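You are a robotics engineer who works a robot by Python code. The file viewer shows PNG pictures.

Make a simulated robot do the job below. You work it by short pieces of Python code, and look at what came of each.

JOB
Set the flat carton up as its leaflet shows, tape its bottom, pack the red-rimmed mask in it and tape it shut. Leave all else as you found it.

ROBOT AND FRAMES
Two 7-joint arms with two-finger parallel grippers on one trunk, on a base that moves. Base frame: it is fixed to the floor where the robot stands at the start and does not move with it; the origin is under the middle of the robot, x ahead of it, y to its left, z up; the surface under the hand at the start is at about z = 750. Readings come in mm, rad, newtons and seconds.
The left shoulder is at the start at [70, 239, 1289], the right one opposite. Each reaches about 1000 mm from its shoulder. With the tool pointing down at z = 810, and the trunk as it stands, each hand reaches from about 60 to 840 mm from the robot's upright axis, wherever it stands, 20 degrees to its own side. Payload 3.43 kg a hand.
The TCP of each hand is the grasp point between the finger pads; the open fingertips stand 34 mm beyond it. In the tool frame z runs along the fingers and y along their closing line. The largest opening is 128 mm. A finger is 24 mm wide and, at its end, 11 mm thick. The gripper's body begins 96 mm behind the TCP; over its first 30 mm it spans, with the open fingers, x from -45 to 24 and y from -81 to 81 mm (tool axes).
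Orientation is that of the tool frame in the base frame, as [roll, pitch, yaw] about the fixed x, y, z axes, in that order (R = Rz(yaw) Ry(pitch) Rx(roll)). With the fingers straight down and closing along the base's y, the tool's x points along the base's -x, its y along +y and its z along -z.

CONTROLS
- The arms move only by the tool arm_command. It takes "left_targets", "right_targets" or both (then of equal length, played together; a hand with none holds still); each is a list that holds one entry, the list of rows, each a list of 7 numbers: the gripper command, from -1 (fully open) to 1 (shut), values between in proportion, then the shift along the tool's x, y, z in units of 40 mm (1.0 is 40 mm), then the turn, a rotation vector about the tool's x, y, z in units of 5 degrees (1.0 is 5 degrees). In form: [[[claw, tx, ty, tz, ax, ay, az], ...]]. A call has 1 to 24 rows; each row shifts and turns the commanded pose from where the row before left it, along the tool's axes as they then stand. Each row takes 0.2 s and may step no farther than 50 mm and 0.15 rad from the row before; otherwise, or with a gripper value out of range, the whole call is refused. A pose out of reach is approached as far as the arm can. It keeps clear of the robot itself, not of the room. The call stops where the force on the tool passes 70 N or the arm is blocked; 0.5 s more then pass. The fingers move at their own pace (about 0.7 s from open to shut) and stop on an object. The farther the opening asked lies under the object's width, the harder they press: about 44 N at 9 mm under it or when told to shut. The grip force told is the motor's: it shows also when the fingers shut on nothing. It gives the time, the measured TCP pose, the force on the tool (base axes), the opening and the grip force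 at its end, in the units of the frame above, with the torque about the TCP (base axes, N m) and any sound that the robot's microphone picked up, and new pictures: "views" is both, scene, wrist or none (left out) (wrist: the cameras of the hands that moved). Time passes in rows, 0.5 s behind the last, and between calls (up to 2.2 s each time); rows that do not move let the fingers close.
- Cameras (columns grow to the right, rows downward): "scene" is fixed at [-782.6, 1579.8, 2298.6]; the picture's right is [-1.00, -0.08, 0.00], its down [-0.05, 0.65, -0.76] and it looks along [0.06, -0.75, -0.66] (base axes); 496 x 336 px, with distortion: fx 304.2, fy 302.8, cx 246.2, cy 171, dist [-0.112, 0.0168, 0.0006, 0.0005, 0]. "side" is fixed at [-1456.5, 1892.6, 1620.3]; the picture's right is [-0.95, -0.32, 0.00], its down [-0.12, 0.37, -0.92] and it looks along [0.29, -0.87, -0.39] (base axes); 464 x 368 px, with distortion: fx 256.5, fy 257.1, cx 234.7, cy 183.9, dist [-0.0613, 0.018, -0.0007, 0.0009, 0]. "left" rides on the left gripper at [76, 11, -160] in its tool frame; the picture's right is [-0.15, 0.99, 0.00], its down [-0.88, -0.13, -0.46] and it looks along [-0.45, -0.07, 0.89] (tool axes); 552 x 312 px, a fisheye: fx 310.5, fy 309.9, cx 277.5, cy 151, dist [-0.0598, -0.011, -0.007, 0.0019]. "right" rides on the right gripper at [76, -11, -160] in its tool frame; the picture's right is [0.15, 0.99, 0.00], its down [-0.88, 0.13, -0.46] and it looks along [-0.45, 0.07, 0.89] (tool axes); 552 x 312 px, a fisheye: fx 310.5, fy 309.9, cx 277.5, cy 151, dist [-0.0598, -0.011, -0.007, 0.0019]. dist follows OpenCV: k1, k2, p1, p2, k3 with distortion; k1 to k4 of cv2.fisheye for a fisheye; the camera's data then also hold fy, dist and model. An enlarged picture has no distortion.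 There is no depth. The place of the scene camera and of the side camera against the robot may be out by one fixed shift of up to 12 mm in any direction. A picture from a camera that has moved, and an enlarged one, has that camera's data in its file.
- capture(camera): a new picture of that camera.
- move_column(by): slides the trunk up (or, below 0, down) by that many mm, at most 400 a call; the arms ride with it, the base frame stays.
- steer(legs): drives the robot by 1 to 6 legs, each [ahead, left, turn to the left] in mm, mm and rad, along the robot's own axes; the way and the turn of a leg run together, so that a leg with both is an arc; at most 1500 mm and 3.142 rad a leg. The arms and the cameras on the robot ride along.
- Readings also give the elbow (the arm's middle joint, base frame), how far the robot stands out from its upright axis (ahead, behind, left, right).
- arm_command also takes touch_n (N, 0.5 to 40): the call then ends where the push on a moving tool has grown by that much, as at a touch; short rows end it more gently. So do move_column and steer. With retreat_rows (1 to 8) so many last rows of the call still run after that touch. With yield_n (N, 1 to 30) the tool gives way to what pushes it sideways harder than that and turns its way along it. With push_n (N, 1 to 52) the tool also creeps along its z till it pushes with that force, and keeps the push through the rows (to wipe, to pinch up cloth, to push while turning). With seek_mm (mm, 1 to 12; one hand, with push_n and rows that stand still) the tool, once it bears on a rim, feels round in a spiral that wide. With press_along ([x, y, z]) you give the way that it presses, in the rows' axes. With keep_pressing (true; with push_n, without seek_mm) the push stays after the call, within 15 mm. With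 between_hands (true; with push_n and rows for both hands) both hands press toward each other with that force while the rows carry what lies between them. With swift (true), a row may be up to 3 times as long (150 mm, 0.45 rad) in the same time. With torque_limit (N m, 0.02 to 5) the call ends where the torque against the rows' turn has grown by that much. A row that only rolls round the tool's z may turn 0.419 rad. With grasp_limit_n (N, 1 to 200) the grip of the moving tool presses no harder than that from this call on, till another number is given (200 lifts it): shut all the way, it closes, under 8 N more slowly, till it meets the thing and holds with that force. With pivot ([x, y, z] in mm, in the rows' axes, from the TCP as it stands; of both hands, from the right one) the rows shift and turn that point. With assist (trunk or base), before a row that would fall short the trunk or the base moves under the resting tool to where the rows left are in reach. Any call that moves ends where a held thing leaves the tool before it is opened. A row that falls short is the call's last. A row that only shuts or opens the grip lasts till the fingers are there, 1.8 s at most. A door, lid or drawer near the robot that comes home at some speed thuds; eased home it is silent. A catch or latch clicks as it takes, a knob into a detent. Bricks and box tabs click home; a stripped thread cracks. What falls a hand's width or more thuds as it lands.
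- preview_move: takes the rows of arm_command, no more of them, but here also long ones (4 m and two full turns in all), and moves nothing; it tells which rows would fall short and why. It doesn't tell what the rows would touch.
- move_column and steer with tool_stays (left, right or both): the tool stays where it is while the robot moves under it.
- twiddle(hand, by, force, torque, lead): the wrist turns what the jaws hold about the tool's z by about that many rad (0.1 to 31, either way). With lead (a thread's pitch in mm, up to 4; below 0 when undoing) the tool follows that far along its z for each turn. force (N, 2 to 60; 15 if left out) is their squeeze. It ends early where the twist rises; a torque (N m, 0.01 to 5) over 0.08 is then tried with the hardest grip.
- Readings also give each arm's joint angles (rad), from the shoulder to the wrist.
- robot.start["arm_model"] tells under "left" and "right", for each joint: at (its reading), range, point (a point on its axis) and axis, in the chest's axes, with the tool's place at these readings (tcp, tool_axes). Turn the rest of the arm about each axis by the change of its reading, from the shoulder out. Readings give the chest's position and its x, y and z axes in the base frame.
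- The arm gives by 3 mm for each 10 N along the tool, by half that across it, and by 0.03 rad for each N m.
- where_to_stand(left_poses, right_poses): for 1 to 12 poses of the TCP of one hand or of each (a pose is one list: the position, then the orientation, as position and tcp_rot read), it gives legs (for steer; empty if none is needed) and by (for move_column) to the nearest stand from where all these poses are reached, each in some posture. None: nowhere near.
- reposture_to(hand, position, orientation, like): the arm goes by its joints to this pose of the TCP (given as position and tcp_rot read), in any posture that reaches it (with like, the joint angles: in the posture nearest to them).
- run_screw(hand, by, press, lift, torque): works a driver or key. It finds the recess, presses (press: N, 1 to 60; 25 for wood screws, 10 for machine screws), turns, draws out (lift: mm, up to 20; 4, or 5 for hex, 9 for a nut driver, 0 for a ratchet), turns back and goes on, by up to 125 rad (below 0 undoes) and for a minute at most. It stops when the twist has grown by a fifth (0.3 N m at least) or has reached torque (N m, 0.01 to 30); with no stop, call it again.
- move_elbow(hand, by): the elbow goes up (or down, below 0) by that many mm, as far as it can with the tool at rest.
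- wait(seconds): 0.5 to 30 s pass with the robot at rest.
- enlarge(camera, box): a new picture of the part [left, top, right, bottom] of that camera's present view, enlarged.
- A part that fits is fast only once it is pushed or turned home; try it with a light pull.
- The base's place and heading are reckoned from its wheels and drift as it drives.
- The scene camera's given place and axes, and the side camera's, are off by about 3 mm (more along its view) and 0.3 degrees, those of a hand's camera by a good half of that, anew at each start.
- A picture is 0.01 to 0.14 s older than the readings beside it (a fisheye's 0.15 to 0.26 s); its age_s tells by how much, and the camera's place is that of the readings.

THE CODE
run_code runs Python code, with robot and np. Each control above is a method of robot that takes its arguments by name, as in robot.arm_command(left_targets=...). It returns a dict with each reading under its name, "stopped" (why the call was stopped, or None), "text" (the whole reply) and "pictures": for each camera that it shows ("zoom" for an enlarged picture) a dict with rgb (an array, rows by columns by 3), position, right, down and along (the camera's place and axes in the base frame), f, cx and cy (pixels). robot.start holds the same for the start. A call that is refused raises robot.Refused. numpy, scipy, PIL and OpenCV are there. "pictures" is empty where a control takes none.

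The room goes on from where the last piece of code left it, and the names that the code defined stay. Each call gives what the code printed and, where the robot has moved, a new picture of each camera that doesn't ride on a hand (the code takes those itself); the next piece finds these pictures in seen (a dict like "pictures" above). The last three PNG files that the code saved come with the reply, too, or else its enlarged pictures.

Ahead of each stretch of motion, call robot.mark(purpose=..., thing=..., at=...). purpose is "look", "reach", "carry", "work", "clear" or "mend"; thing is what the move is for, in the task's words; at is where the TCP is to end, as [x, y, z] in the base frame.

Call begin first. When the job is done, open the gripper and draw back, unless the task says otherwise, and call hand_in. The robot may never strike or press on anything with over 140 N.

Request:
begin()

```text
The code runs in /workdir/runs/start0.
clock: 0.0
left_position: [600.5, 328.6, 968.8]
left_tcp_rot: [-3.139, 0.0, -3.141]
left_contact_force: [-0.6, 1.0, 0.2]
left_torque: [-0.05, 0.03, 0.03]
left_gripper_width: 128.1
left_finger_force: 0.0
left_joint angles: [1.363, 0.922, -1.489, 1.778, -1.714, 1.511, -2.285]
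left_elbow: [352.6, 558.1, 1231.2]
right_position: [698.1, -126.3, 966.3]
right_tcp_rot: [-3.14, -0.001, 3.141]
right_contact_force: [0.9, 0.2, -0.1]
right_torque: [-0.04, 0.01, 0.03]
right_gripper_width: 128.2
right_finger_force: 0.0
right_joint angles: [1.319, 0.4, -1.353, 1.358, -1.826, 1.632, -2.217]
right_elbow: [464.5, -374.8, 1192.3]
trunk travel left (down, up): [-769.0, 171.0]
robot x, y, heading: [-2.1, -3.8, 0.001]
stands out: [754.0, 299.0, 638.0, 457.0]
chest position: [6.7, 0.3, 1287.9]
chest axes: [[1.0, 0.0, -0.0046], [0.0, 1.0, -0.0009], [0.0046, 0.0009, 1.0]]
at 0 s; pictures: scene, side
```

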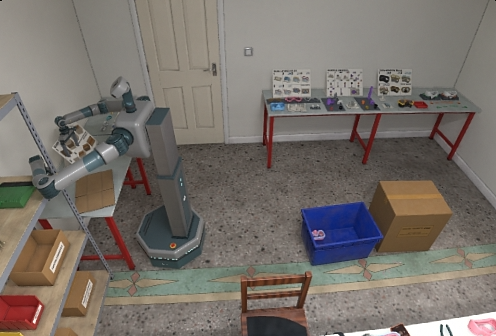

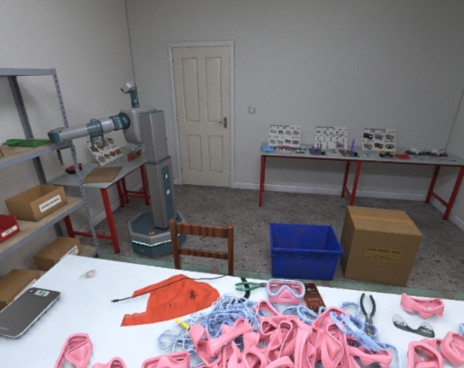

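```python
from PIL import Image
import cv2, json
print(robot.start.keys())
def save(p,name,scale=1):
    im=Image.fromarray(np.asarray(p['rgb']).astype(np.uint8))
    if scale!=1: im=im.resize((int(im.width*scale),int(im.height*scale)),Image.LANCZOS)
    im.save(name)
L=robot.capture(camera='left'); R=robot.capture(camera='right')
print(L.keys(), L['pictures'].keys())
print({k:v for k,v in L['pictures']['left'].items() if k!='rgb'})
print({k:v for k,v in R['pictures']['right'].items() if k!='rgb'})
save(L['pictures']['left'],'l.png',2); save(R['pictures']['right'],'r.png',2)
z=robot.enlarge(camera='scene',box=[20,90,150,230]); save(z['pictures']['zoom'],'z.png')
print(z['pictures']['zoom']['rgb'].shape)
print(robot.start['arm_model'])
```

```text
dict_keys(['stopped', 'text', 'clock', 'left_position', 'left_tcp_rot', 'left_contact_force', 'left_torque', 'left_gripper_width', 'left_finger_force', 'left_joint angles', 'left_elbow', 'right_position', 'right_tcp_rot', 'right_contact_force', 'right_torque', 'right_gripper_width', 'right_finger_force', 'right_joint angles', 'right_elbow', 'trunk travel left (down, up)', 'robot x, y, heading', 'stands out', 'chest position', 'chest axes', 'pictures', 'arm_model'])
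dict_keys(['stopped', 'text', 'taken', 'pictures']) dict_keys(['left'])
{'position': array([ 523.6,  339.1, 1129.9]), 'right': array([ 1.447e-01,  9.895e-01, -5.000e-04]), 'down': array([ 0.881 , -0.1287,  0.4553]), 'along': array([ 0.4504, -0.0664, -0.8904]), 'f': 310.5, 'cx': 277.5, 'cy': 151.0, 'fy': 309.9, 'dist': array([-0.0598, -0.011 , -0.007 ,  0.0019]), 'model': 'fisheye', 'age_s': 0.202}
{'position': array([ 624.6, -138.4, 1127.7]), 'right': array([-0.1469,  0.9892, -0.0014]), 'down': array([0.8808, 0.1314, 0.4548]), 'along': array([ 0.4501,  0.0655, -0.8906]), 'f': 310.5, 'cx': 277.5, 'cy': 151.0, 'fy': 309.9, 'dist': array([-0.0598, -0.011 , -0.007 ,  0.0019]), 'model': 'fisheye', 'age_s': 0.209}
(331, 496, 3)
{'left': {'at': [1.36275, 0.92066, -1.48894, 1.77867, -1.71374, 1.51233, -2.28411], 'range': [[-1.15192, 2.96706], [-0.40143, 2.56563], [-2.56563, 2.56563], [0.03491, 2.51327], [-2.86234, 2.86234], [-2.00713, 2.00713], [-3.00197, 3.00197]], 'point': [[64.0, 162.1, 0.8], [64.0, 238.3, 0.9], [140.2, 340.6, -14.7], [343.9, 559.7, -53.8], [438.6, 499.8, -64.1], [588.3, 327.1, -76.4], [588.8, 327.1, -131.4]], 'axis': [[0.0, -1.0, -0.0009], [0.202, -0.0009, 0.9794], [-0.5927, -0.7962, 0.1216], [-0.1375, -0.0487, -0.9893], [-0.6541, 0.7545, 0.0538], [0.7558, 0.6548, 0.0067], [-0.0081, -0.0009, 1.0]], 'slides': [False, False, False, False, False, False, False], 'tcp': [590.3, 327.3, -312.4], 'tool_axes': [[-1.0, -0.0006, -0.0081], [-0.0006, 1.0, 0.0009], [0.0081, 0.0009, -1.0]]}, 'right': {'at': [1.3186, 0.39985, -1.35246, 1.35734, -1.82596, 1.63223, -2.21727], 'range': [[-1.15192, 2.96706], [-0.40143, 2.56563], [-2.56563, 2.56563], [0.03491, 2.51327], [-2.86234, 2.86234], [-2.00713, 2.00713], [-3.00197, 3.00197]], 'point': [[64.0, -164.4, 0.5], [64.0, -240.6,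 0.5], [178.8, -290.6, -28.6], [460.4, -377.9, -92.6], [550.7, -310.7, -93.4], [688.3, -128.5, -78.0], [688.7, -128.4, -133.0]], 'axis': [[0.0, -1.0, -0.0009], [-0.2451, 0.0009, -0.9695], [0.8931, -0.389, -0.2261], [0.1575, -0.2003, 0.967], [0.6011, 0.7964, 0.0671], [-0.7979, 0.6027, -0.0061], [0.0083, 0.0008, -1.0]], 'slides': [False, False, False, False, False, False, False], 'tcp': [690.2, -128.3, -314.0], 'tool_axes': [[-1.0, 0.0005, -0.0083], [0.0005, 1.0, 0.0008], [0.0083, 0.0008, -1.0]]}}
at 0 s; pictures: l.png, r.png, z.png
```

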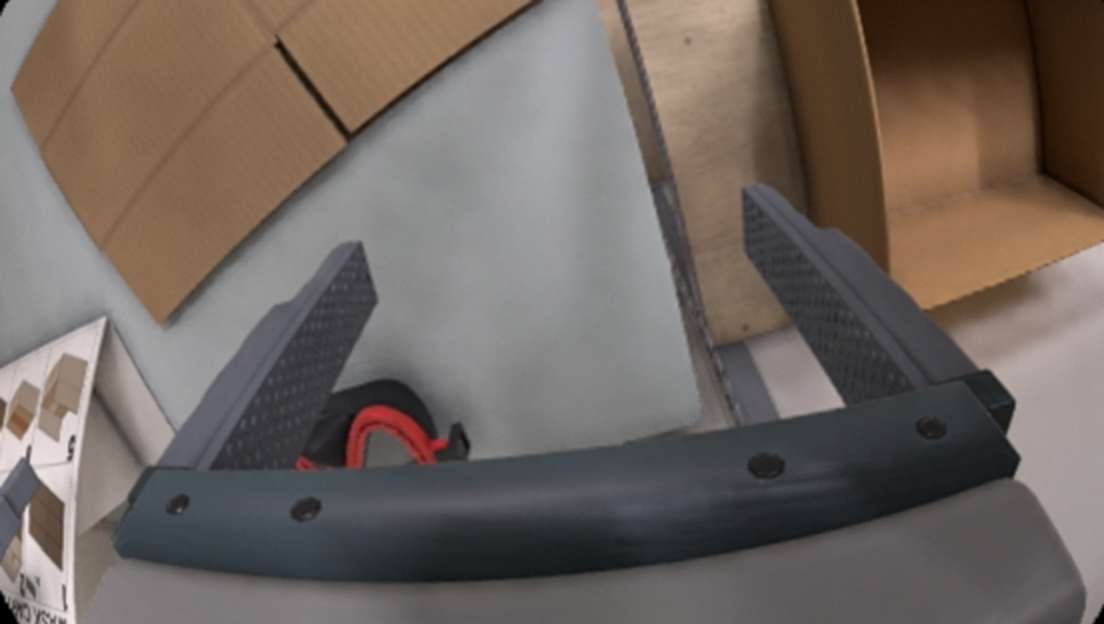

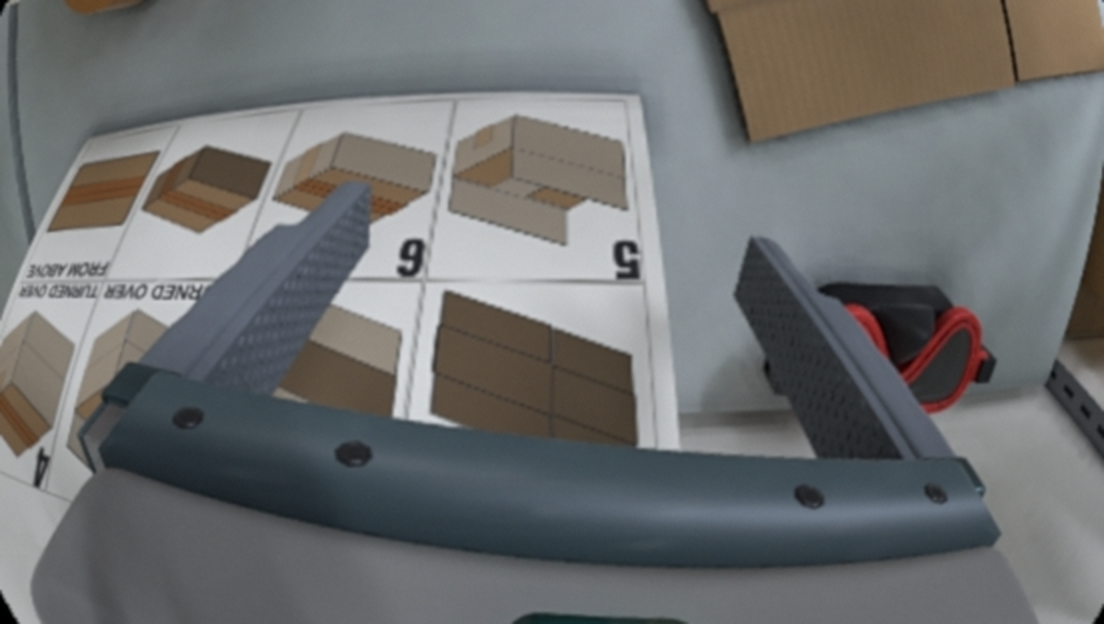

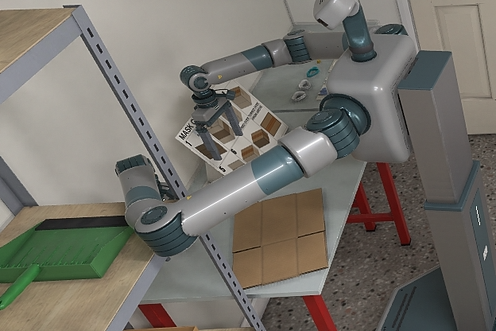

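```python
z=robot.enlarge(camera='side',box=[70,125,150,190]); save(z['pictures']['zoom'],'z1.png',2)
z=robot.enlarge(camera='side',box=[85,132,130,170]); save(z['pictures']['zoom'],'z2.png',2)
z=robot.enlarge(camera='scene',box=[45,115,115,175]); save(z['pictures']['zoom'],'z3.png',2)
```

```text
at 0 s; pictures: z1.png, z2.png, z3.png
```

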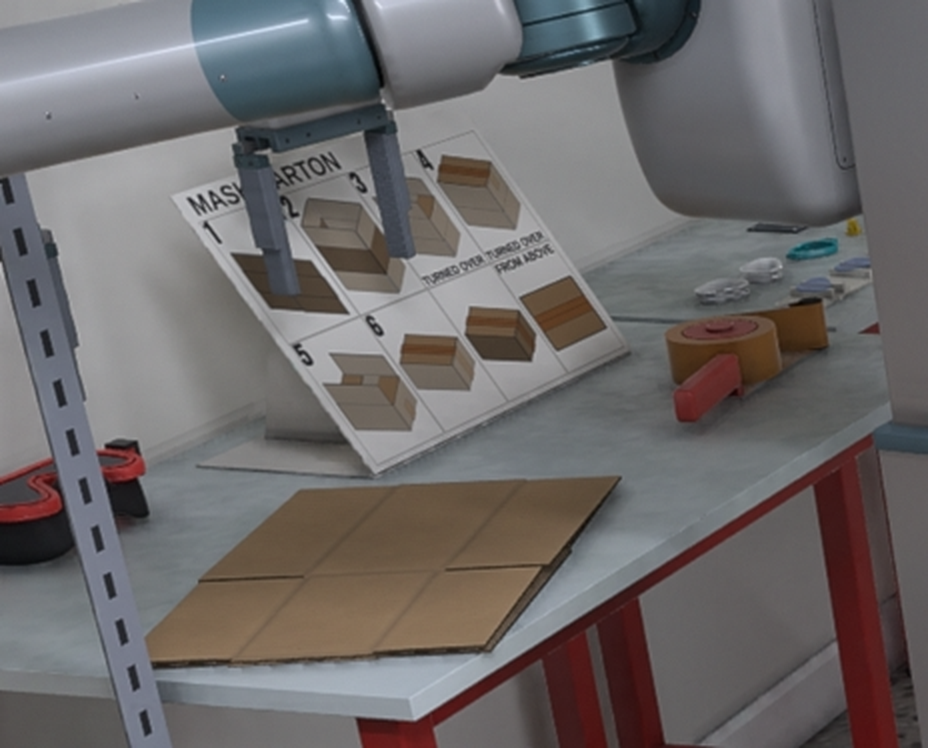

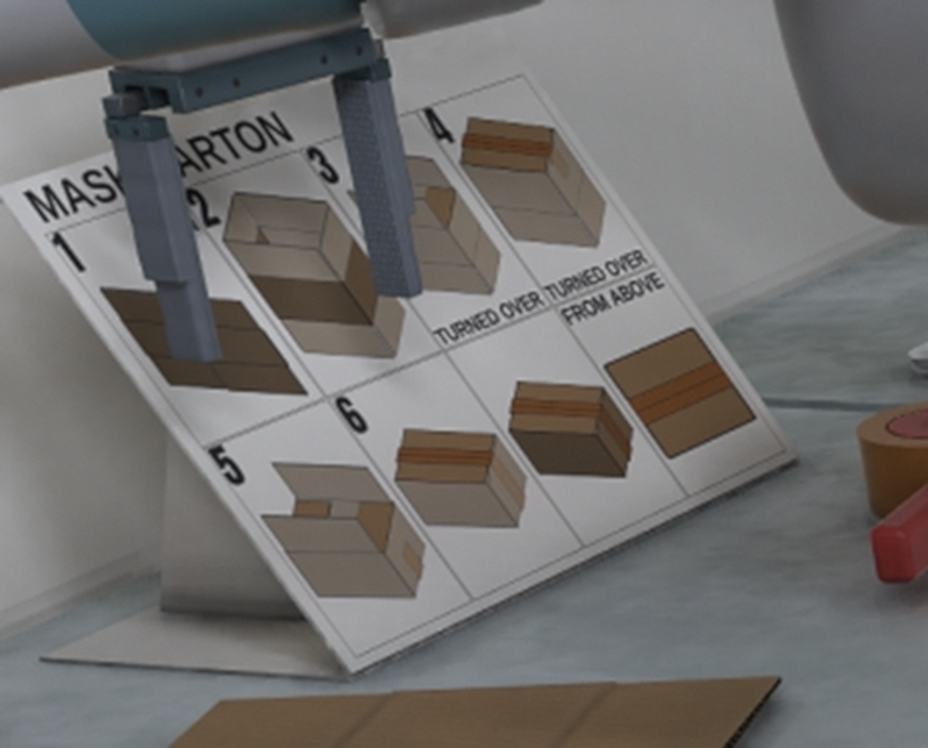

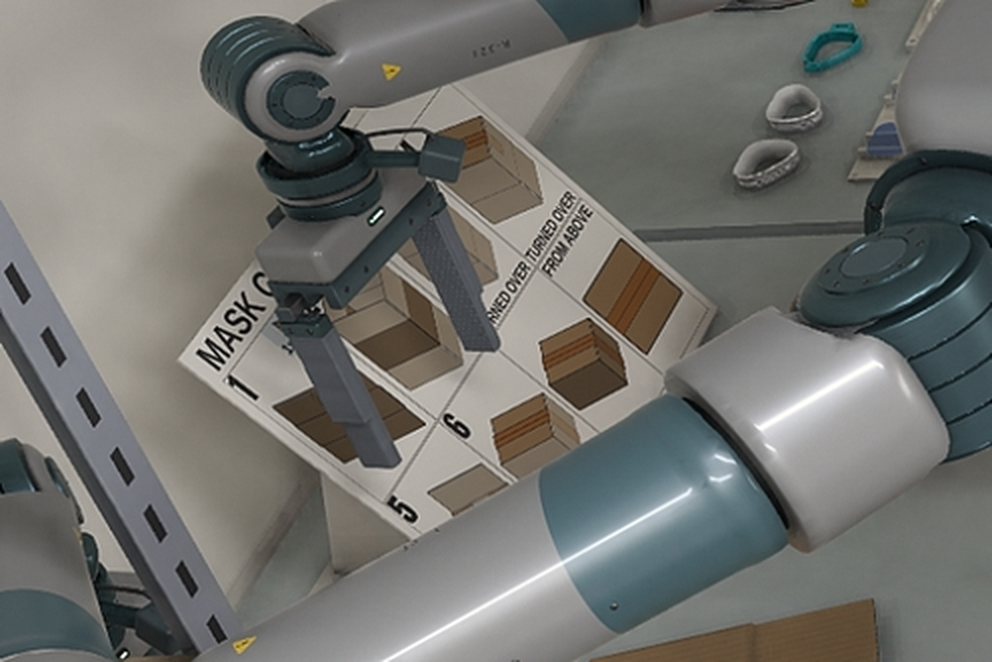

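```python
z=robot.enlarge(camera='side',box=[120,145,152,170]); save(z['pictures']['zoom'],'z1.png',2)
z=robot.enlarge(camera='side',box=[78,160,130,195]); save(z['pictures']['zoom'],'z2.png',2)
z=robot.enlarge(camera='scene',box=[62,160,132,220]); save(z['pictures']['zoom'],'z3.png',2)
print({k:v for k,v in z['pictures']['zoom'].items() if k!='rgb'})
```

```text
{'position': array([-782.6, 1579.8, 2298.6]), 'right': array([-0.9971, -0.0758,  0.    ]), 'down': array([-0.0496,  0.6533, -0.7555]), 'along': array([ 0.0572, -0.7533, -0.6552]), 'f': 1591.7, 'cx': 1056.8, 'cy': 60.9, 'age_s': 0.03}
at 0 s; pictures: z1.png, z2.png, z3.png
```

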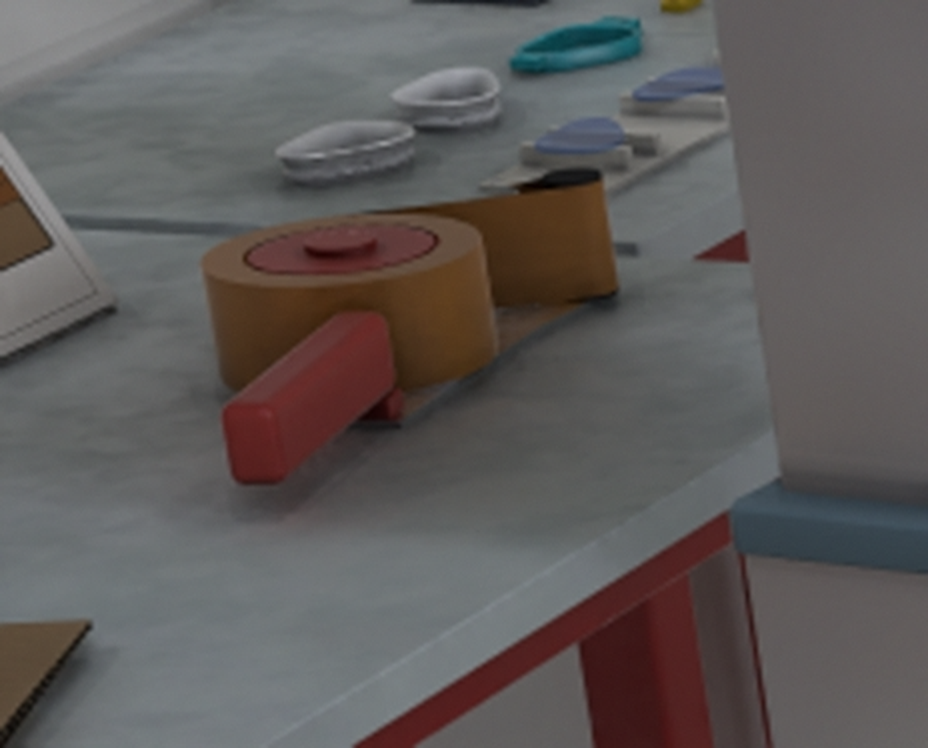

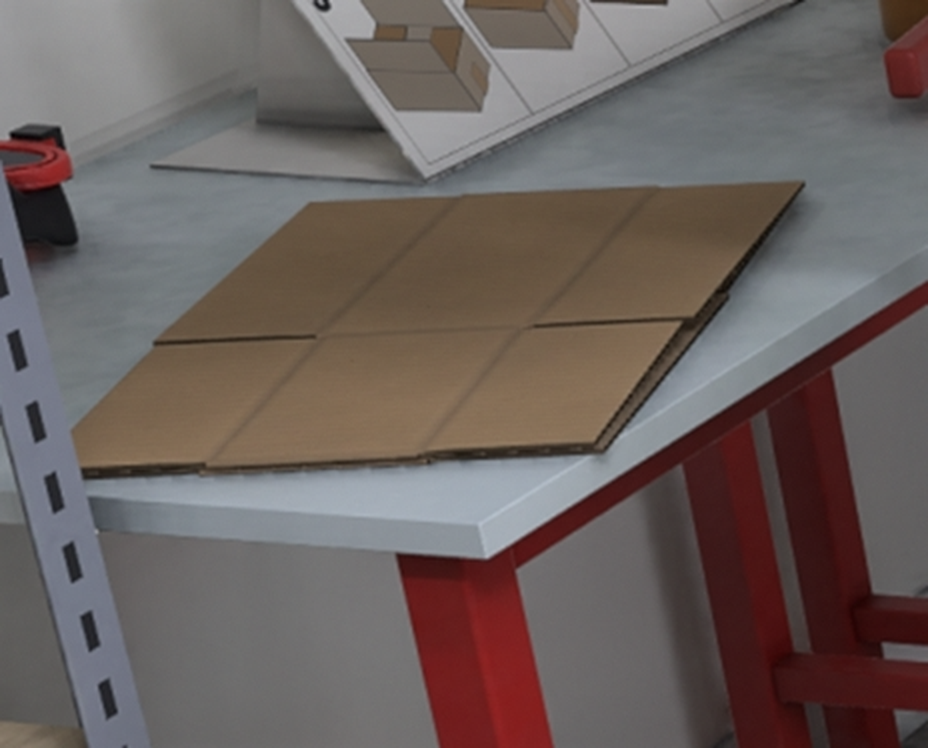

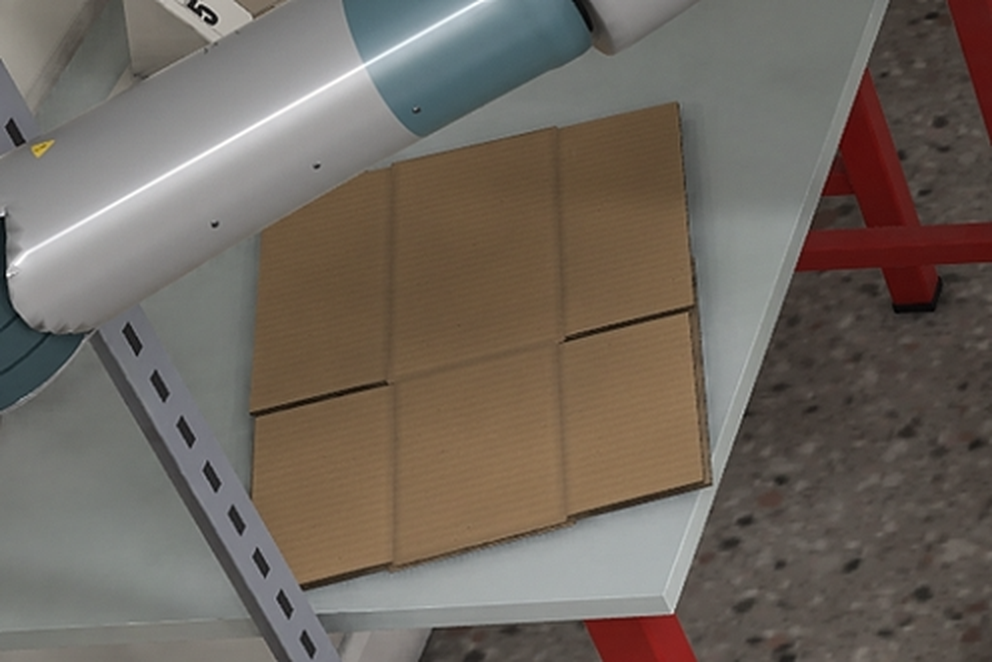

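```python
from scipy.spatial.transform import Rotation as Rot
np.set_printoptions(precision=1,suppress=True,linewidth=160)
def ray(p,u,v):
    f=p['f']; fy=p.get('fy',f)
    K=np.array([[f,0,p['cx']],[0,fy,p['cy']],[0,0,1.]])
    pt=np.array([[[u,v]]],float)
    if 'dist' in p and p.get('dist') is not None:
        if p.get('model')=='fisheye':
            xy=cv2.fisheye.undistortPoints(pt,K,np.array(p['dist'],float).reshape(4,1))[0,0]
        else:
            xy=cv2.undistortPoints(pt,K,np.array(p['dist'],float))[0,0]
    else: xy=np.array([(u-p['cx'])/f,(v-p['cy'])/fy])
    d=xy[0]*np.array(p['right'])+xy[1]*np.array(p['down'])+np.array(p['along'])
    return np.array(p['position'],float),d/np.linalg.norm(d)
def onz(p,u,v,z,s=1):
    if s!=1: u=(u+.5)/s-.5; v=(v+.5)/s-.5
    o,d=ray(p,u,v); return o+d*(z-o[2])/d[2]
def onplane(p,u,v,P0,n,s=1):
    if s!=1: u=(u+.5)/s-.5; v=(v+.5)/s-.5
    o,d=ray(p,u,v); n=np.array(n,float); return o+d*((np.array(P0)-o)@n)/(d@n)
def tri(*obs):
    A=np.zeros((3,3));b=np.zeros(3);rs=[]
    for ob in obs:
        p,u,v=ob[:3]; s=ob[3] if len(ob)>3 else 1
        u=(u+.5)/s-.5; v=(v+.5)/s-.5
        o,d=ray(p,u,v); M=np.eye(3)-np.outer(d,d); A+=M;b+=M@o; rs.append((o,M))
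    X=np.linalg.solve(A,b)
    return X,[float(np.linalg.norm(M@(X-o))) for o,M in rs]
def proj(p,X,s=1):
    X=np.atleast_2d(np.array(X,float))-np.array(p['position'])
    c=np.stack([X@np.array(p['right']),X@np.array(p['down']),X@np.array(p['along'])],1)
    f=p['f']; fy=p.get('fy',f)
    if p.get('dist') is not None:
        k=np.array(p['dist'],float)
        if p.get('model')=='fisheye':
            r=np.hypot(c[:,0],c[:,1]); th=np.arctan2(r,c[:,2])
            td=th*(1+k[0]*th**2+k[1]*th**4+k[2]*th**6+k[3]*th**8)
            x=c[:,0]/np.maximum(r,1e-9)*td; y=c[:,1]/np.maximum(r,1e-9)*td
        else:
            x0=c[:,0]/c[:,2]; y0=c[:,1]/c[:,2]; r2=x0*x0+y0*y0
            g=1+k[0]*r2+k[1]*r2**2+k[4]*r2**3
            x=x0*g+2*k[2]*x0*y0+k[3]*(r2+2*x0*x0); y=y0*g+k[2]*(r2+2*y0*y0)+2*k[3]*x0*y0
    else: x=c[:,0]/c[:,2]; y=c[:,1]/c[:,2]
    uv=np.stack([f*x+p['cx'],fy*y+p['cy']],1)
    return (uv+.5)*s-.5
def zoom(cam,box,name=None,s=2):
    p=robot.enlarge(camera=cam,box=[int(b) for b in box])['pictures']['zoom']
    if name: save(p,name,s)
    return p
def cap(cam,name=None,s=2):
    p=robot.capture(camera=cam)['pictures'][cam]
    if name: save(p,name,s)
    return p
zs=z['pictures']['zoom']
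zd=zoom('side',[78,160,130,195])
PL=L['pictures']['left']; PR=R['pictures']['right']
# corner: near (small x) right (small y)
print('near-right',tri((zs,679,102,2),(zd,804,182,2)))
print('near-left top',tri((zs,702,482,2),(zd,596,442,2)))
print('slot near',tri((zs,564,340,2),(zd,530,326,2)))
print('slot far',tri((zs,388,383,2),(zd,316,338,2),(PL,277,38,2)))
print('slot far end',tri((zs,251,413,2),(zd,155,344,2),(PL,349,138,2),(PR,1018,80,2)))
print('far-right',tri((zd,309,202,2),(PL,165,322,2),(PR,750,142,2)))
print('table corner',tri((zs,667,597,2),(zd,480,524,2)))
for n,(u,v) in dict(nr=(679,102),nl=(702,482),sn=(564,340),sne=(692,308),sf=(388,383),sfe=(251,413),cr1=(558,127),cr2=(393,164),cl1=(568,519),cl2=(393,566),fl=(300,585)).items():
    print(n,onz(zs,u,v,757,2))
for n,(u,v) in dict(tc=(667,597),te=(880,10),tl=(10,635)).items(): print(n,onz(zs,u,v,750,2))
```

```text
near-right (array([ 413.5, -106.2,  770.3]), [12.728716068127033, 12.728716068127083])
near-left top (array([247.5, 248. , 760.2]), [9.965923679888599, 9.965923679888585])
slot near (array([389.4, 137.9, 768.5]), [11.897538221460614, 11.897538221460408])
slot far (array([500.6, 171.5, 759.7]), [10.231200797485872, 15.642634561388991, 6.788641432868133])
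slot far end (array([574.9, 207.4, 761.1]), [9.068388824493116, 16.355055399879717, 6.87574563514205, 4.177225400969111])
far-right (array([685.8,  -1.9, 758.6]), [12.400851217071285, 6.742377500569906, 6.61673333302206])
table corner (array([233.6, 341. , 754.6]), [11.066463380795696, 11.066463380795533])
nr [ 419.2 -134.6  757. ]
nl [245.5 235.3 757. ]
sn [393.6 114.9 757. ]
sne [319.1  77.8 757. ]
sf [494.  163.7 757. ]
sfe [571.8 197.7 757. ]
cr1 [ 496.4 -100.3  757. ]
cr2 [598.  -51.4 757. ]
cl1 [318.6 273.3 757. ]
cl2 [412.1 320.4 757. ]
fl [463.2 340.2 757. ]
tc [232.  326.5 750. ]
te [ 315.  -260.5  750. ]
tl [629.2 387.8 750. ]
at 0 s; pictures: 011_zoom.png
```

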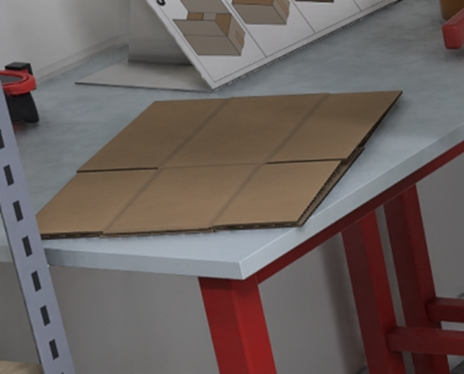

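```python
zl1=zoom('left',[0,0,280,170],'z1.png')
zr1=zoom('right',[330,0,552,125],'z2.png')
zr2=zoom('right',[370,110,540,220],'z3.png')
print(zl1['rgb'].shape,zr1['rgb'].shape)
```

```text
(552, 552, 3) (552, 552, 3)
at 0 s; pictures: z1.png, z2.png, z3.png
```

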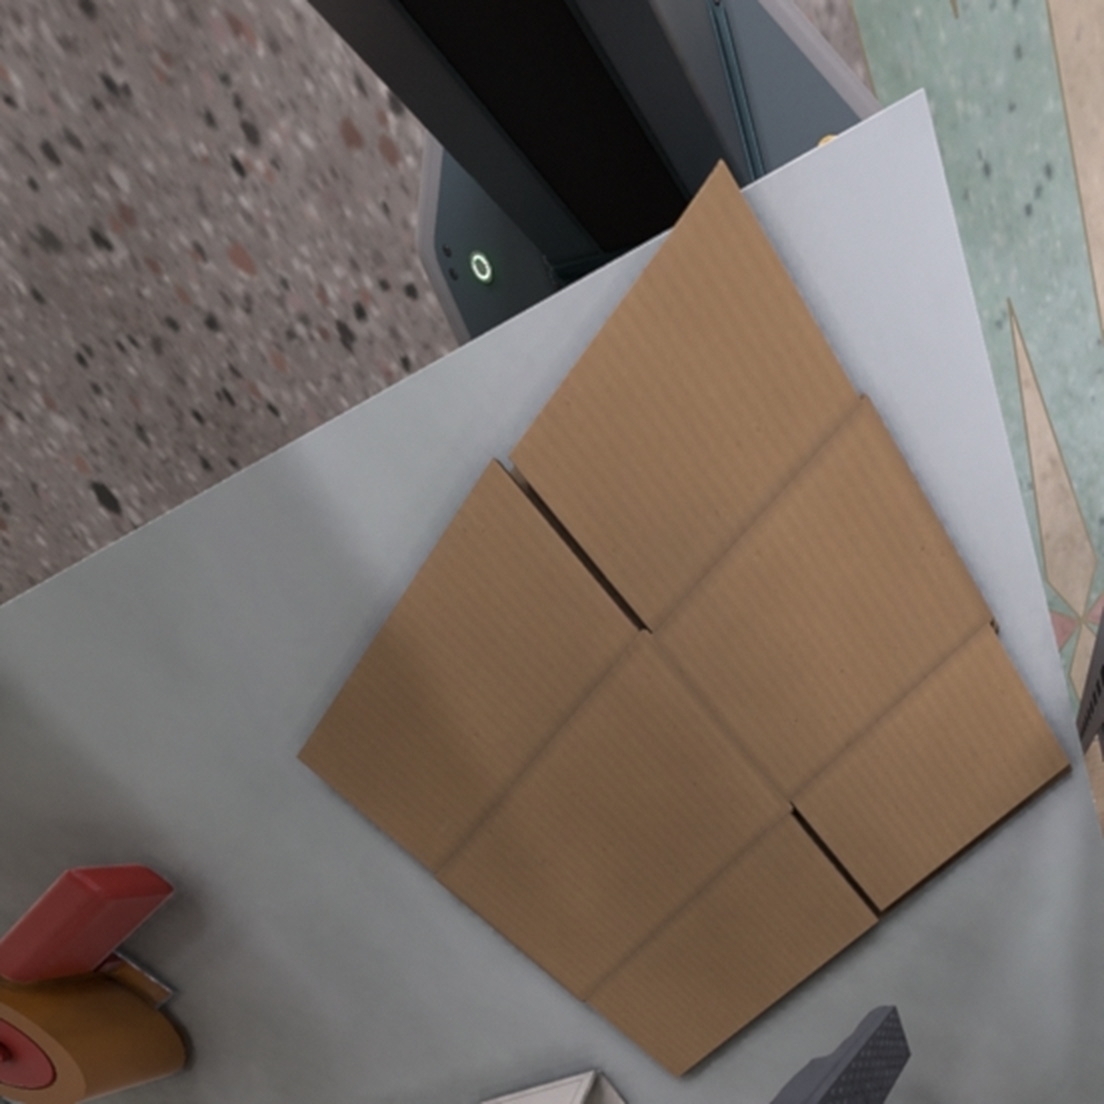

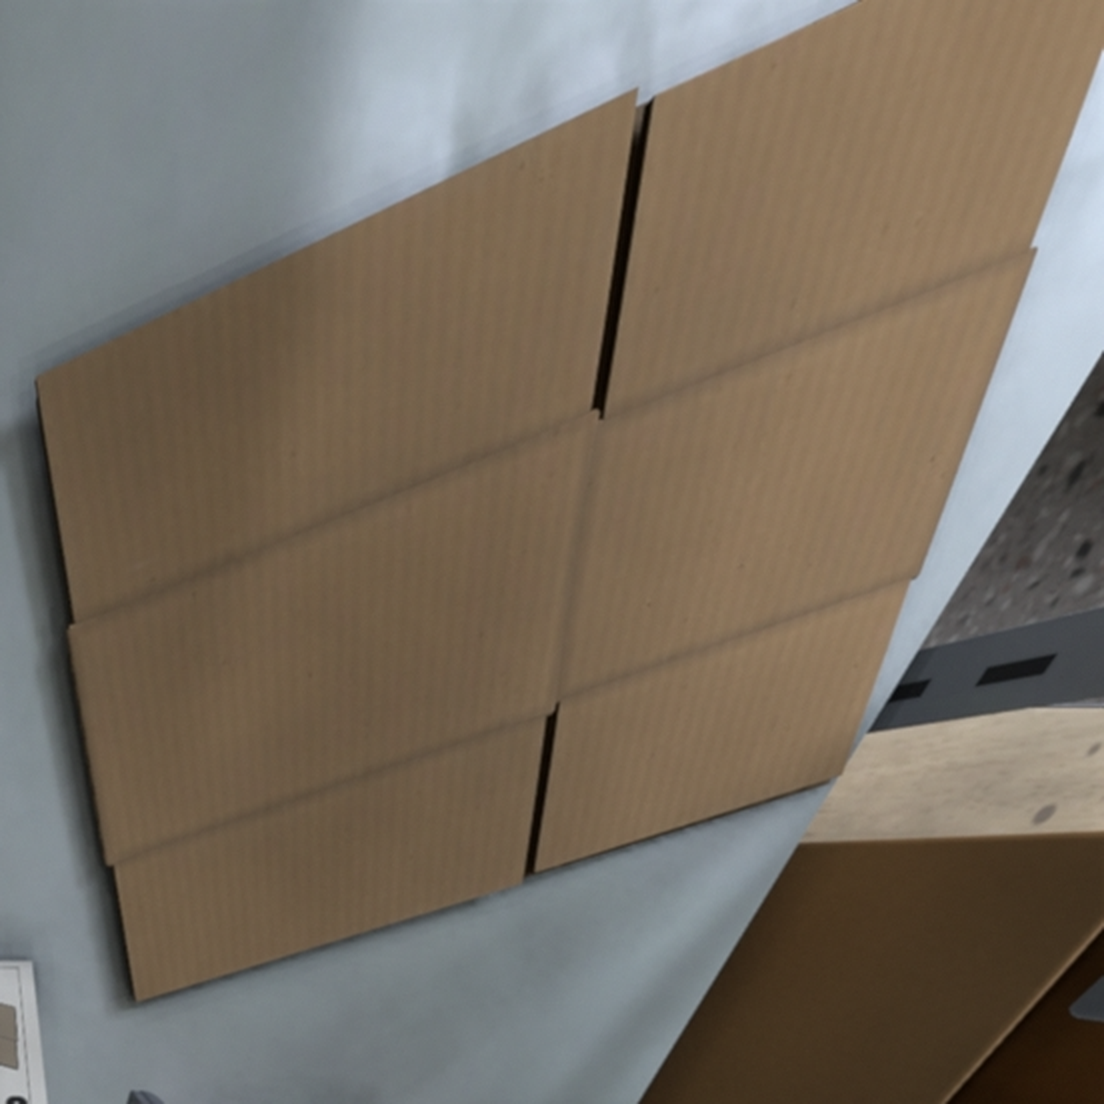

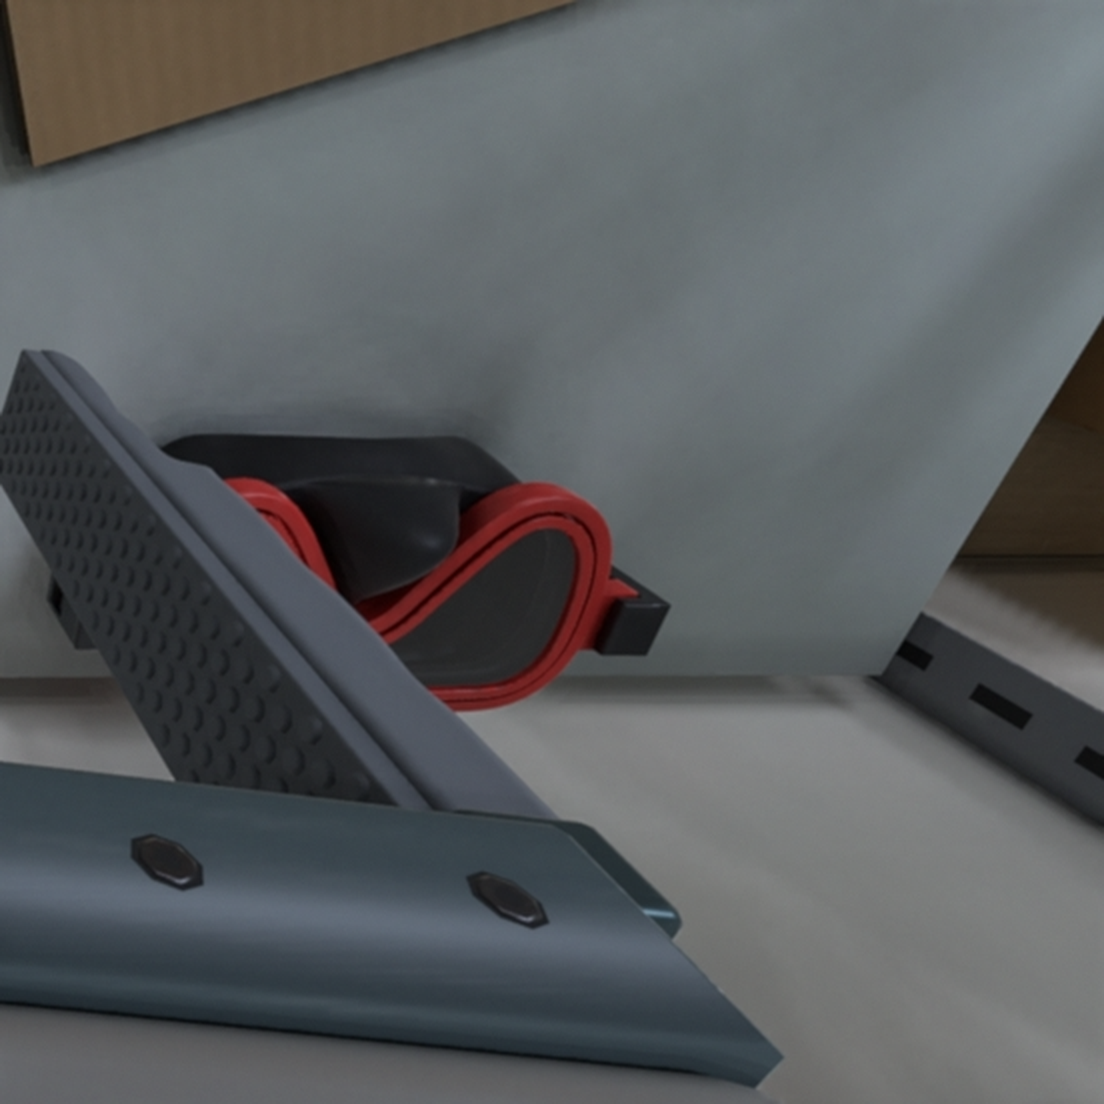

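```python
pts={'nr':((299,756),(37,382)),'cr1':((438,878),(72,626)),'cr2':((585,999),(112,865)),'fr':((681,1075),(137,1000)),
'sfeR':((877,918),(523,881)),'sfeL':((882,910),(535,871)),'sf':((791,806),(556,708)),'sn':((645,630),(599,413)),'sneR':((495,459),(637,89)),'sneL':((511,457),(654,97)),
'cl1':((865,396),(1035,248)),'cl2':((995,621),(915,578)),'fl':((1070,766),(842,773))}
C={}
for k,(a,b) in pts.items():
    X,r=tri((zl1,*a,2),(zr1,*b,2)); C[k]=X; print(k,X,np.round(r,1))
print('nl',onz(zl1,721,160,757,2))
print('table corner',onz(zl1,922,89,750,2),onz(zl1,0,605,750,2),onz(zl1,1100,830,750,2))
print('table far',onz(zr2,880,675,750,2),onz(zr2,0,678,750,2),onz(zr2,1100,320,750,2))
zr3=zoom('right',[0,0,160,90],'z1.png')
zl2=zoom('left',[0,60,60,160],'z2.png')
zr4=zoom('right',[0,40,340,250],'z3.png')
```

```text
nr [ 428.  -131.5  765.6] [0.7 0.7]
cr1 [505.8 -96.5 766.4] [0.9 0.9]
cr2 [605.1 -46.7 765.5] [0.1 0.1]
fr [680.4  -7.3 763.5] [0.6 0.6]
sfeR [577.4 199.9 766.5] [0.3 0.3]
sfeL [572.  204.7 765.5] [0.9 0.9]
sf [499.2 166.1 766.3] [0.2 0.2]
sn [401.1 117.8 765.9] [0.1 0.1]
sneR [325.7  76.8 765.5] [0.1 0.1]
sneL [325.8  84.9 764.8] [0.2 0.2]
cl1 [329.2 270.6 758.8] [0.1 0.1]
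cl2 [423.4 317.4 757.7] [0.7 0.7]
fl [501.4 350.9 759.6] [1.8 1.8]
nl [252.1 229.5 757. ]
table corner [242.8 321.6 750. ] [ 329.7 -263.2  750. ] [544.1 367.3 750. ]
table far [834.7 414.2 750. ] [891.3  47.  750. ] [679.  390.7 750. ]
at 0 s; pictures: z1.png, z2.png, z3.png
```

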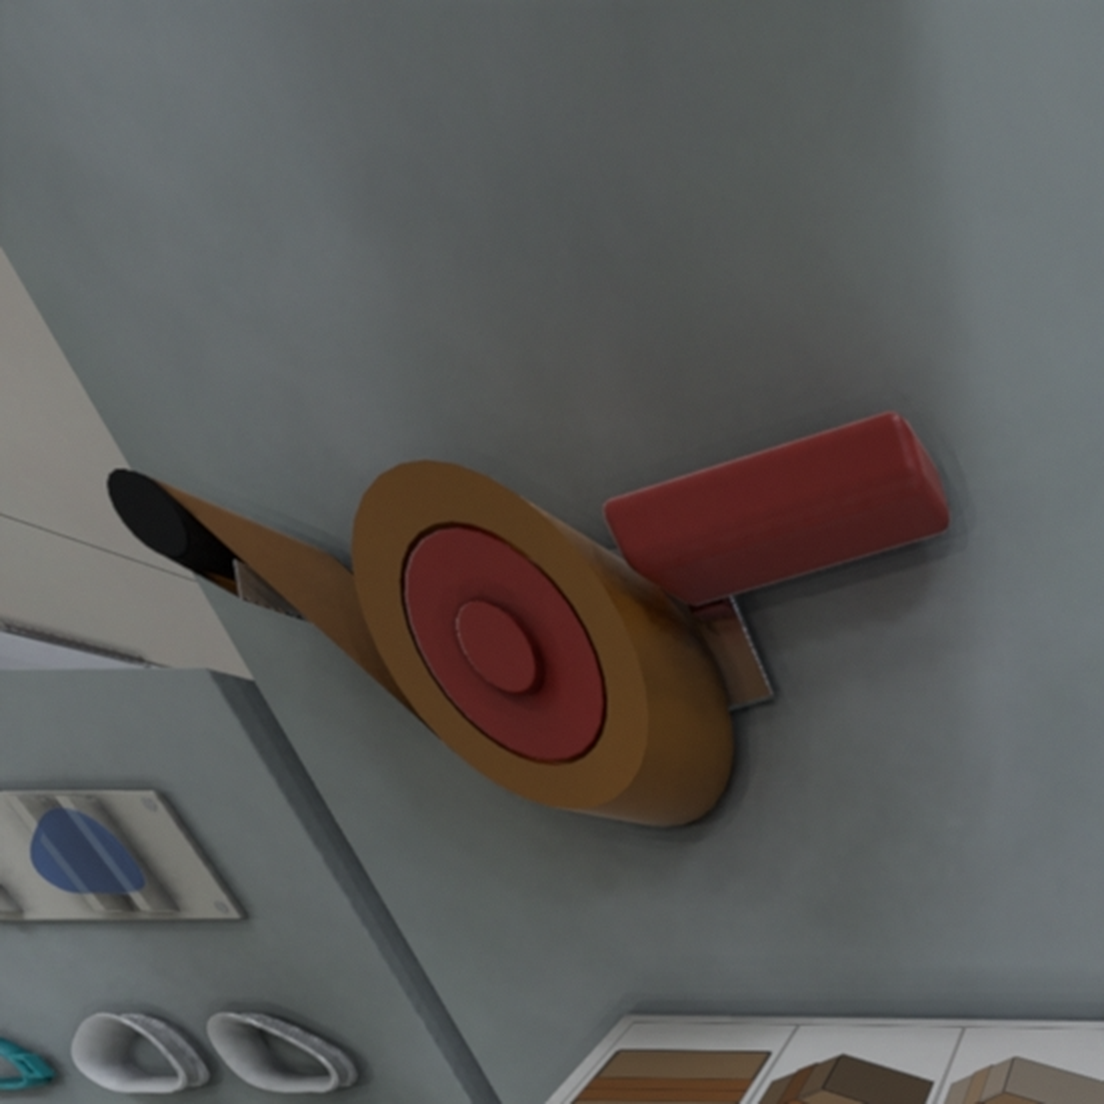

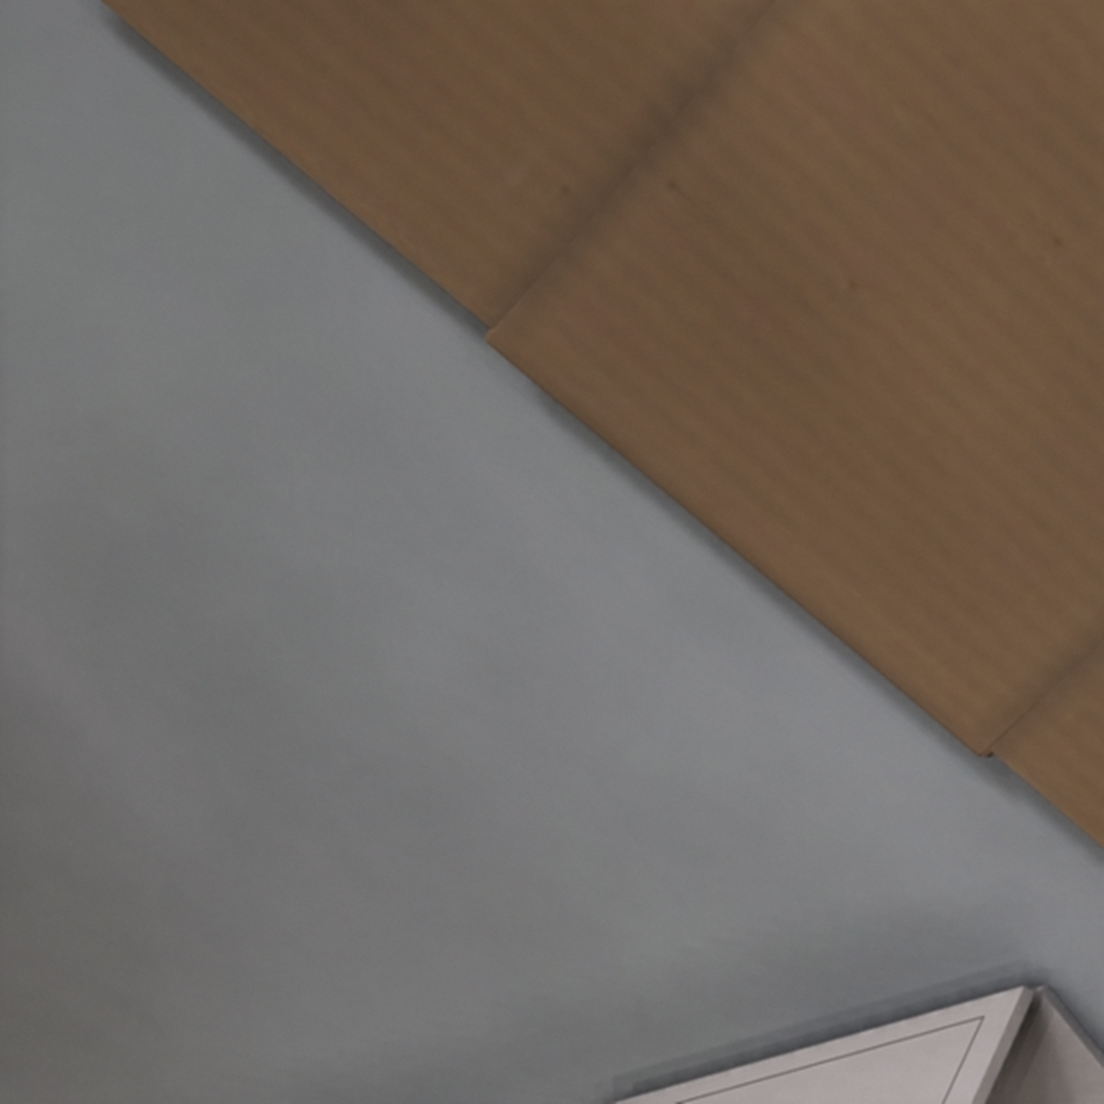

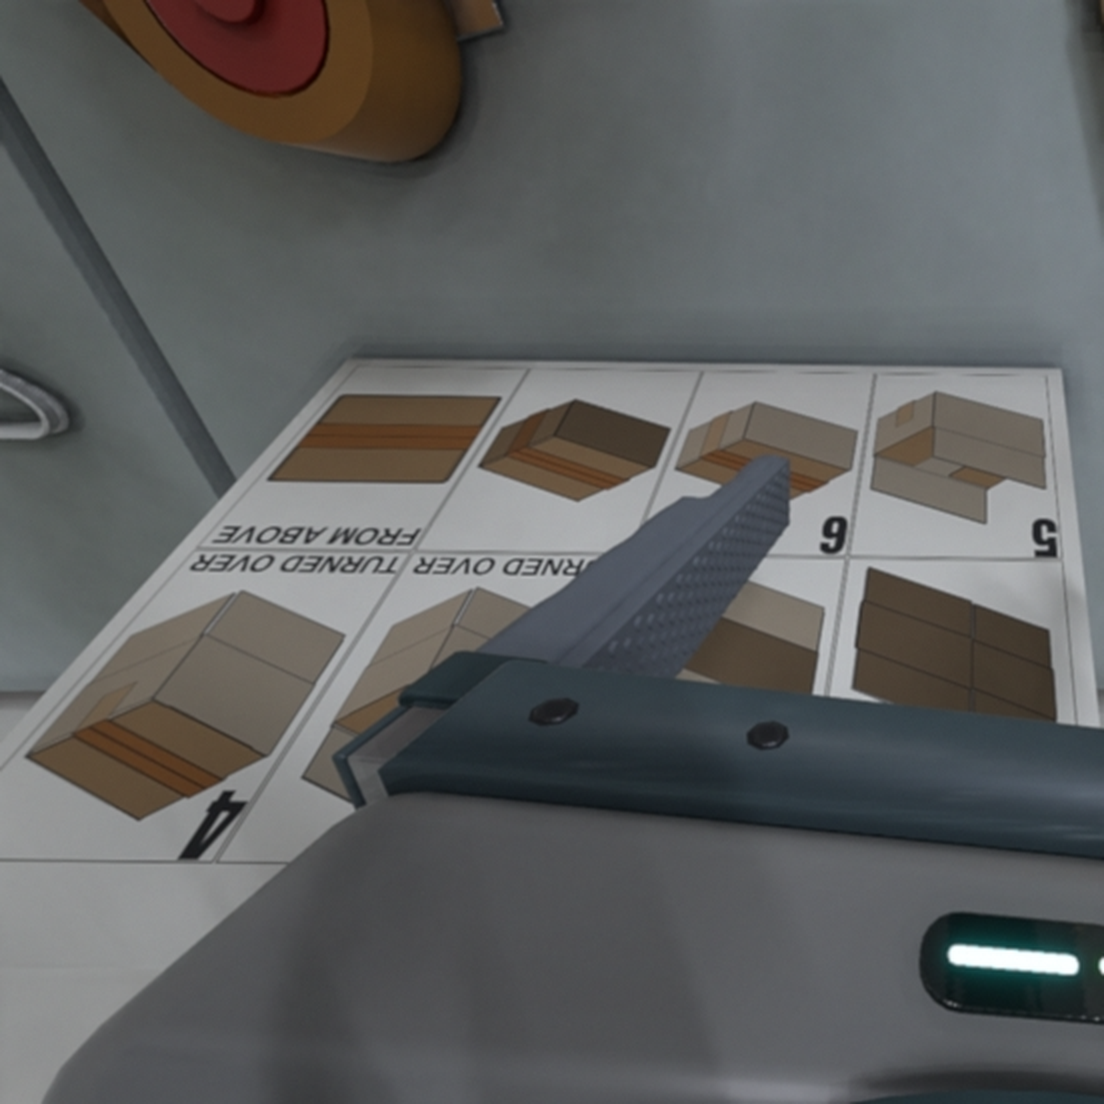

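```python
def saverot(p,name,s=2):
    im=Image.fromarray(p['rgb']).rotate(180); im.resize((im.width*s,im.height*s),Image.LANCZOS).save(name)
saverot(zoom('right',[205,45,325,145]),'z1.png')
saverot(zoom('right',[15,50,145,145]),'z2.png')
saverot(zoom('right',[0,140,80,245]),'z3.png')
```

```text
at 0 s; pictures: z1.png, z2.png, z3.png
```

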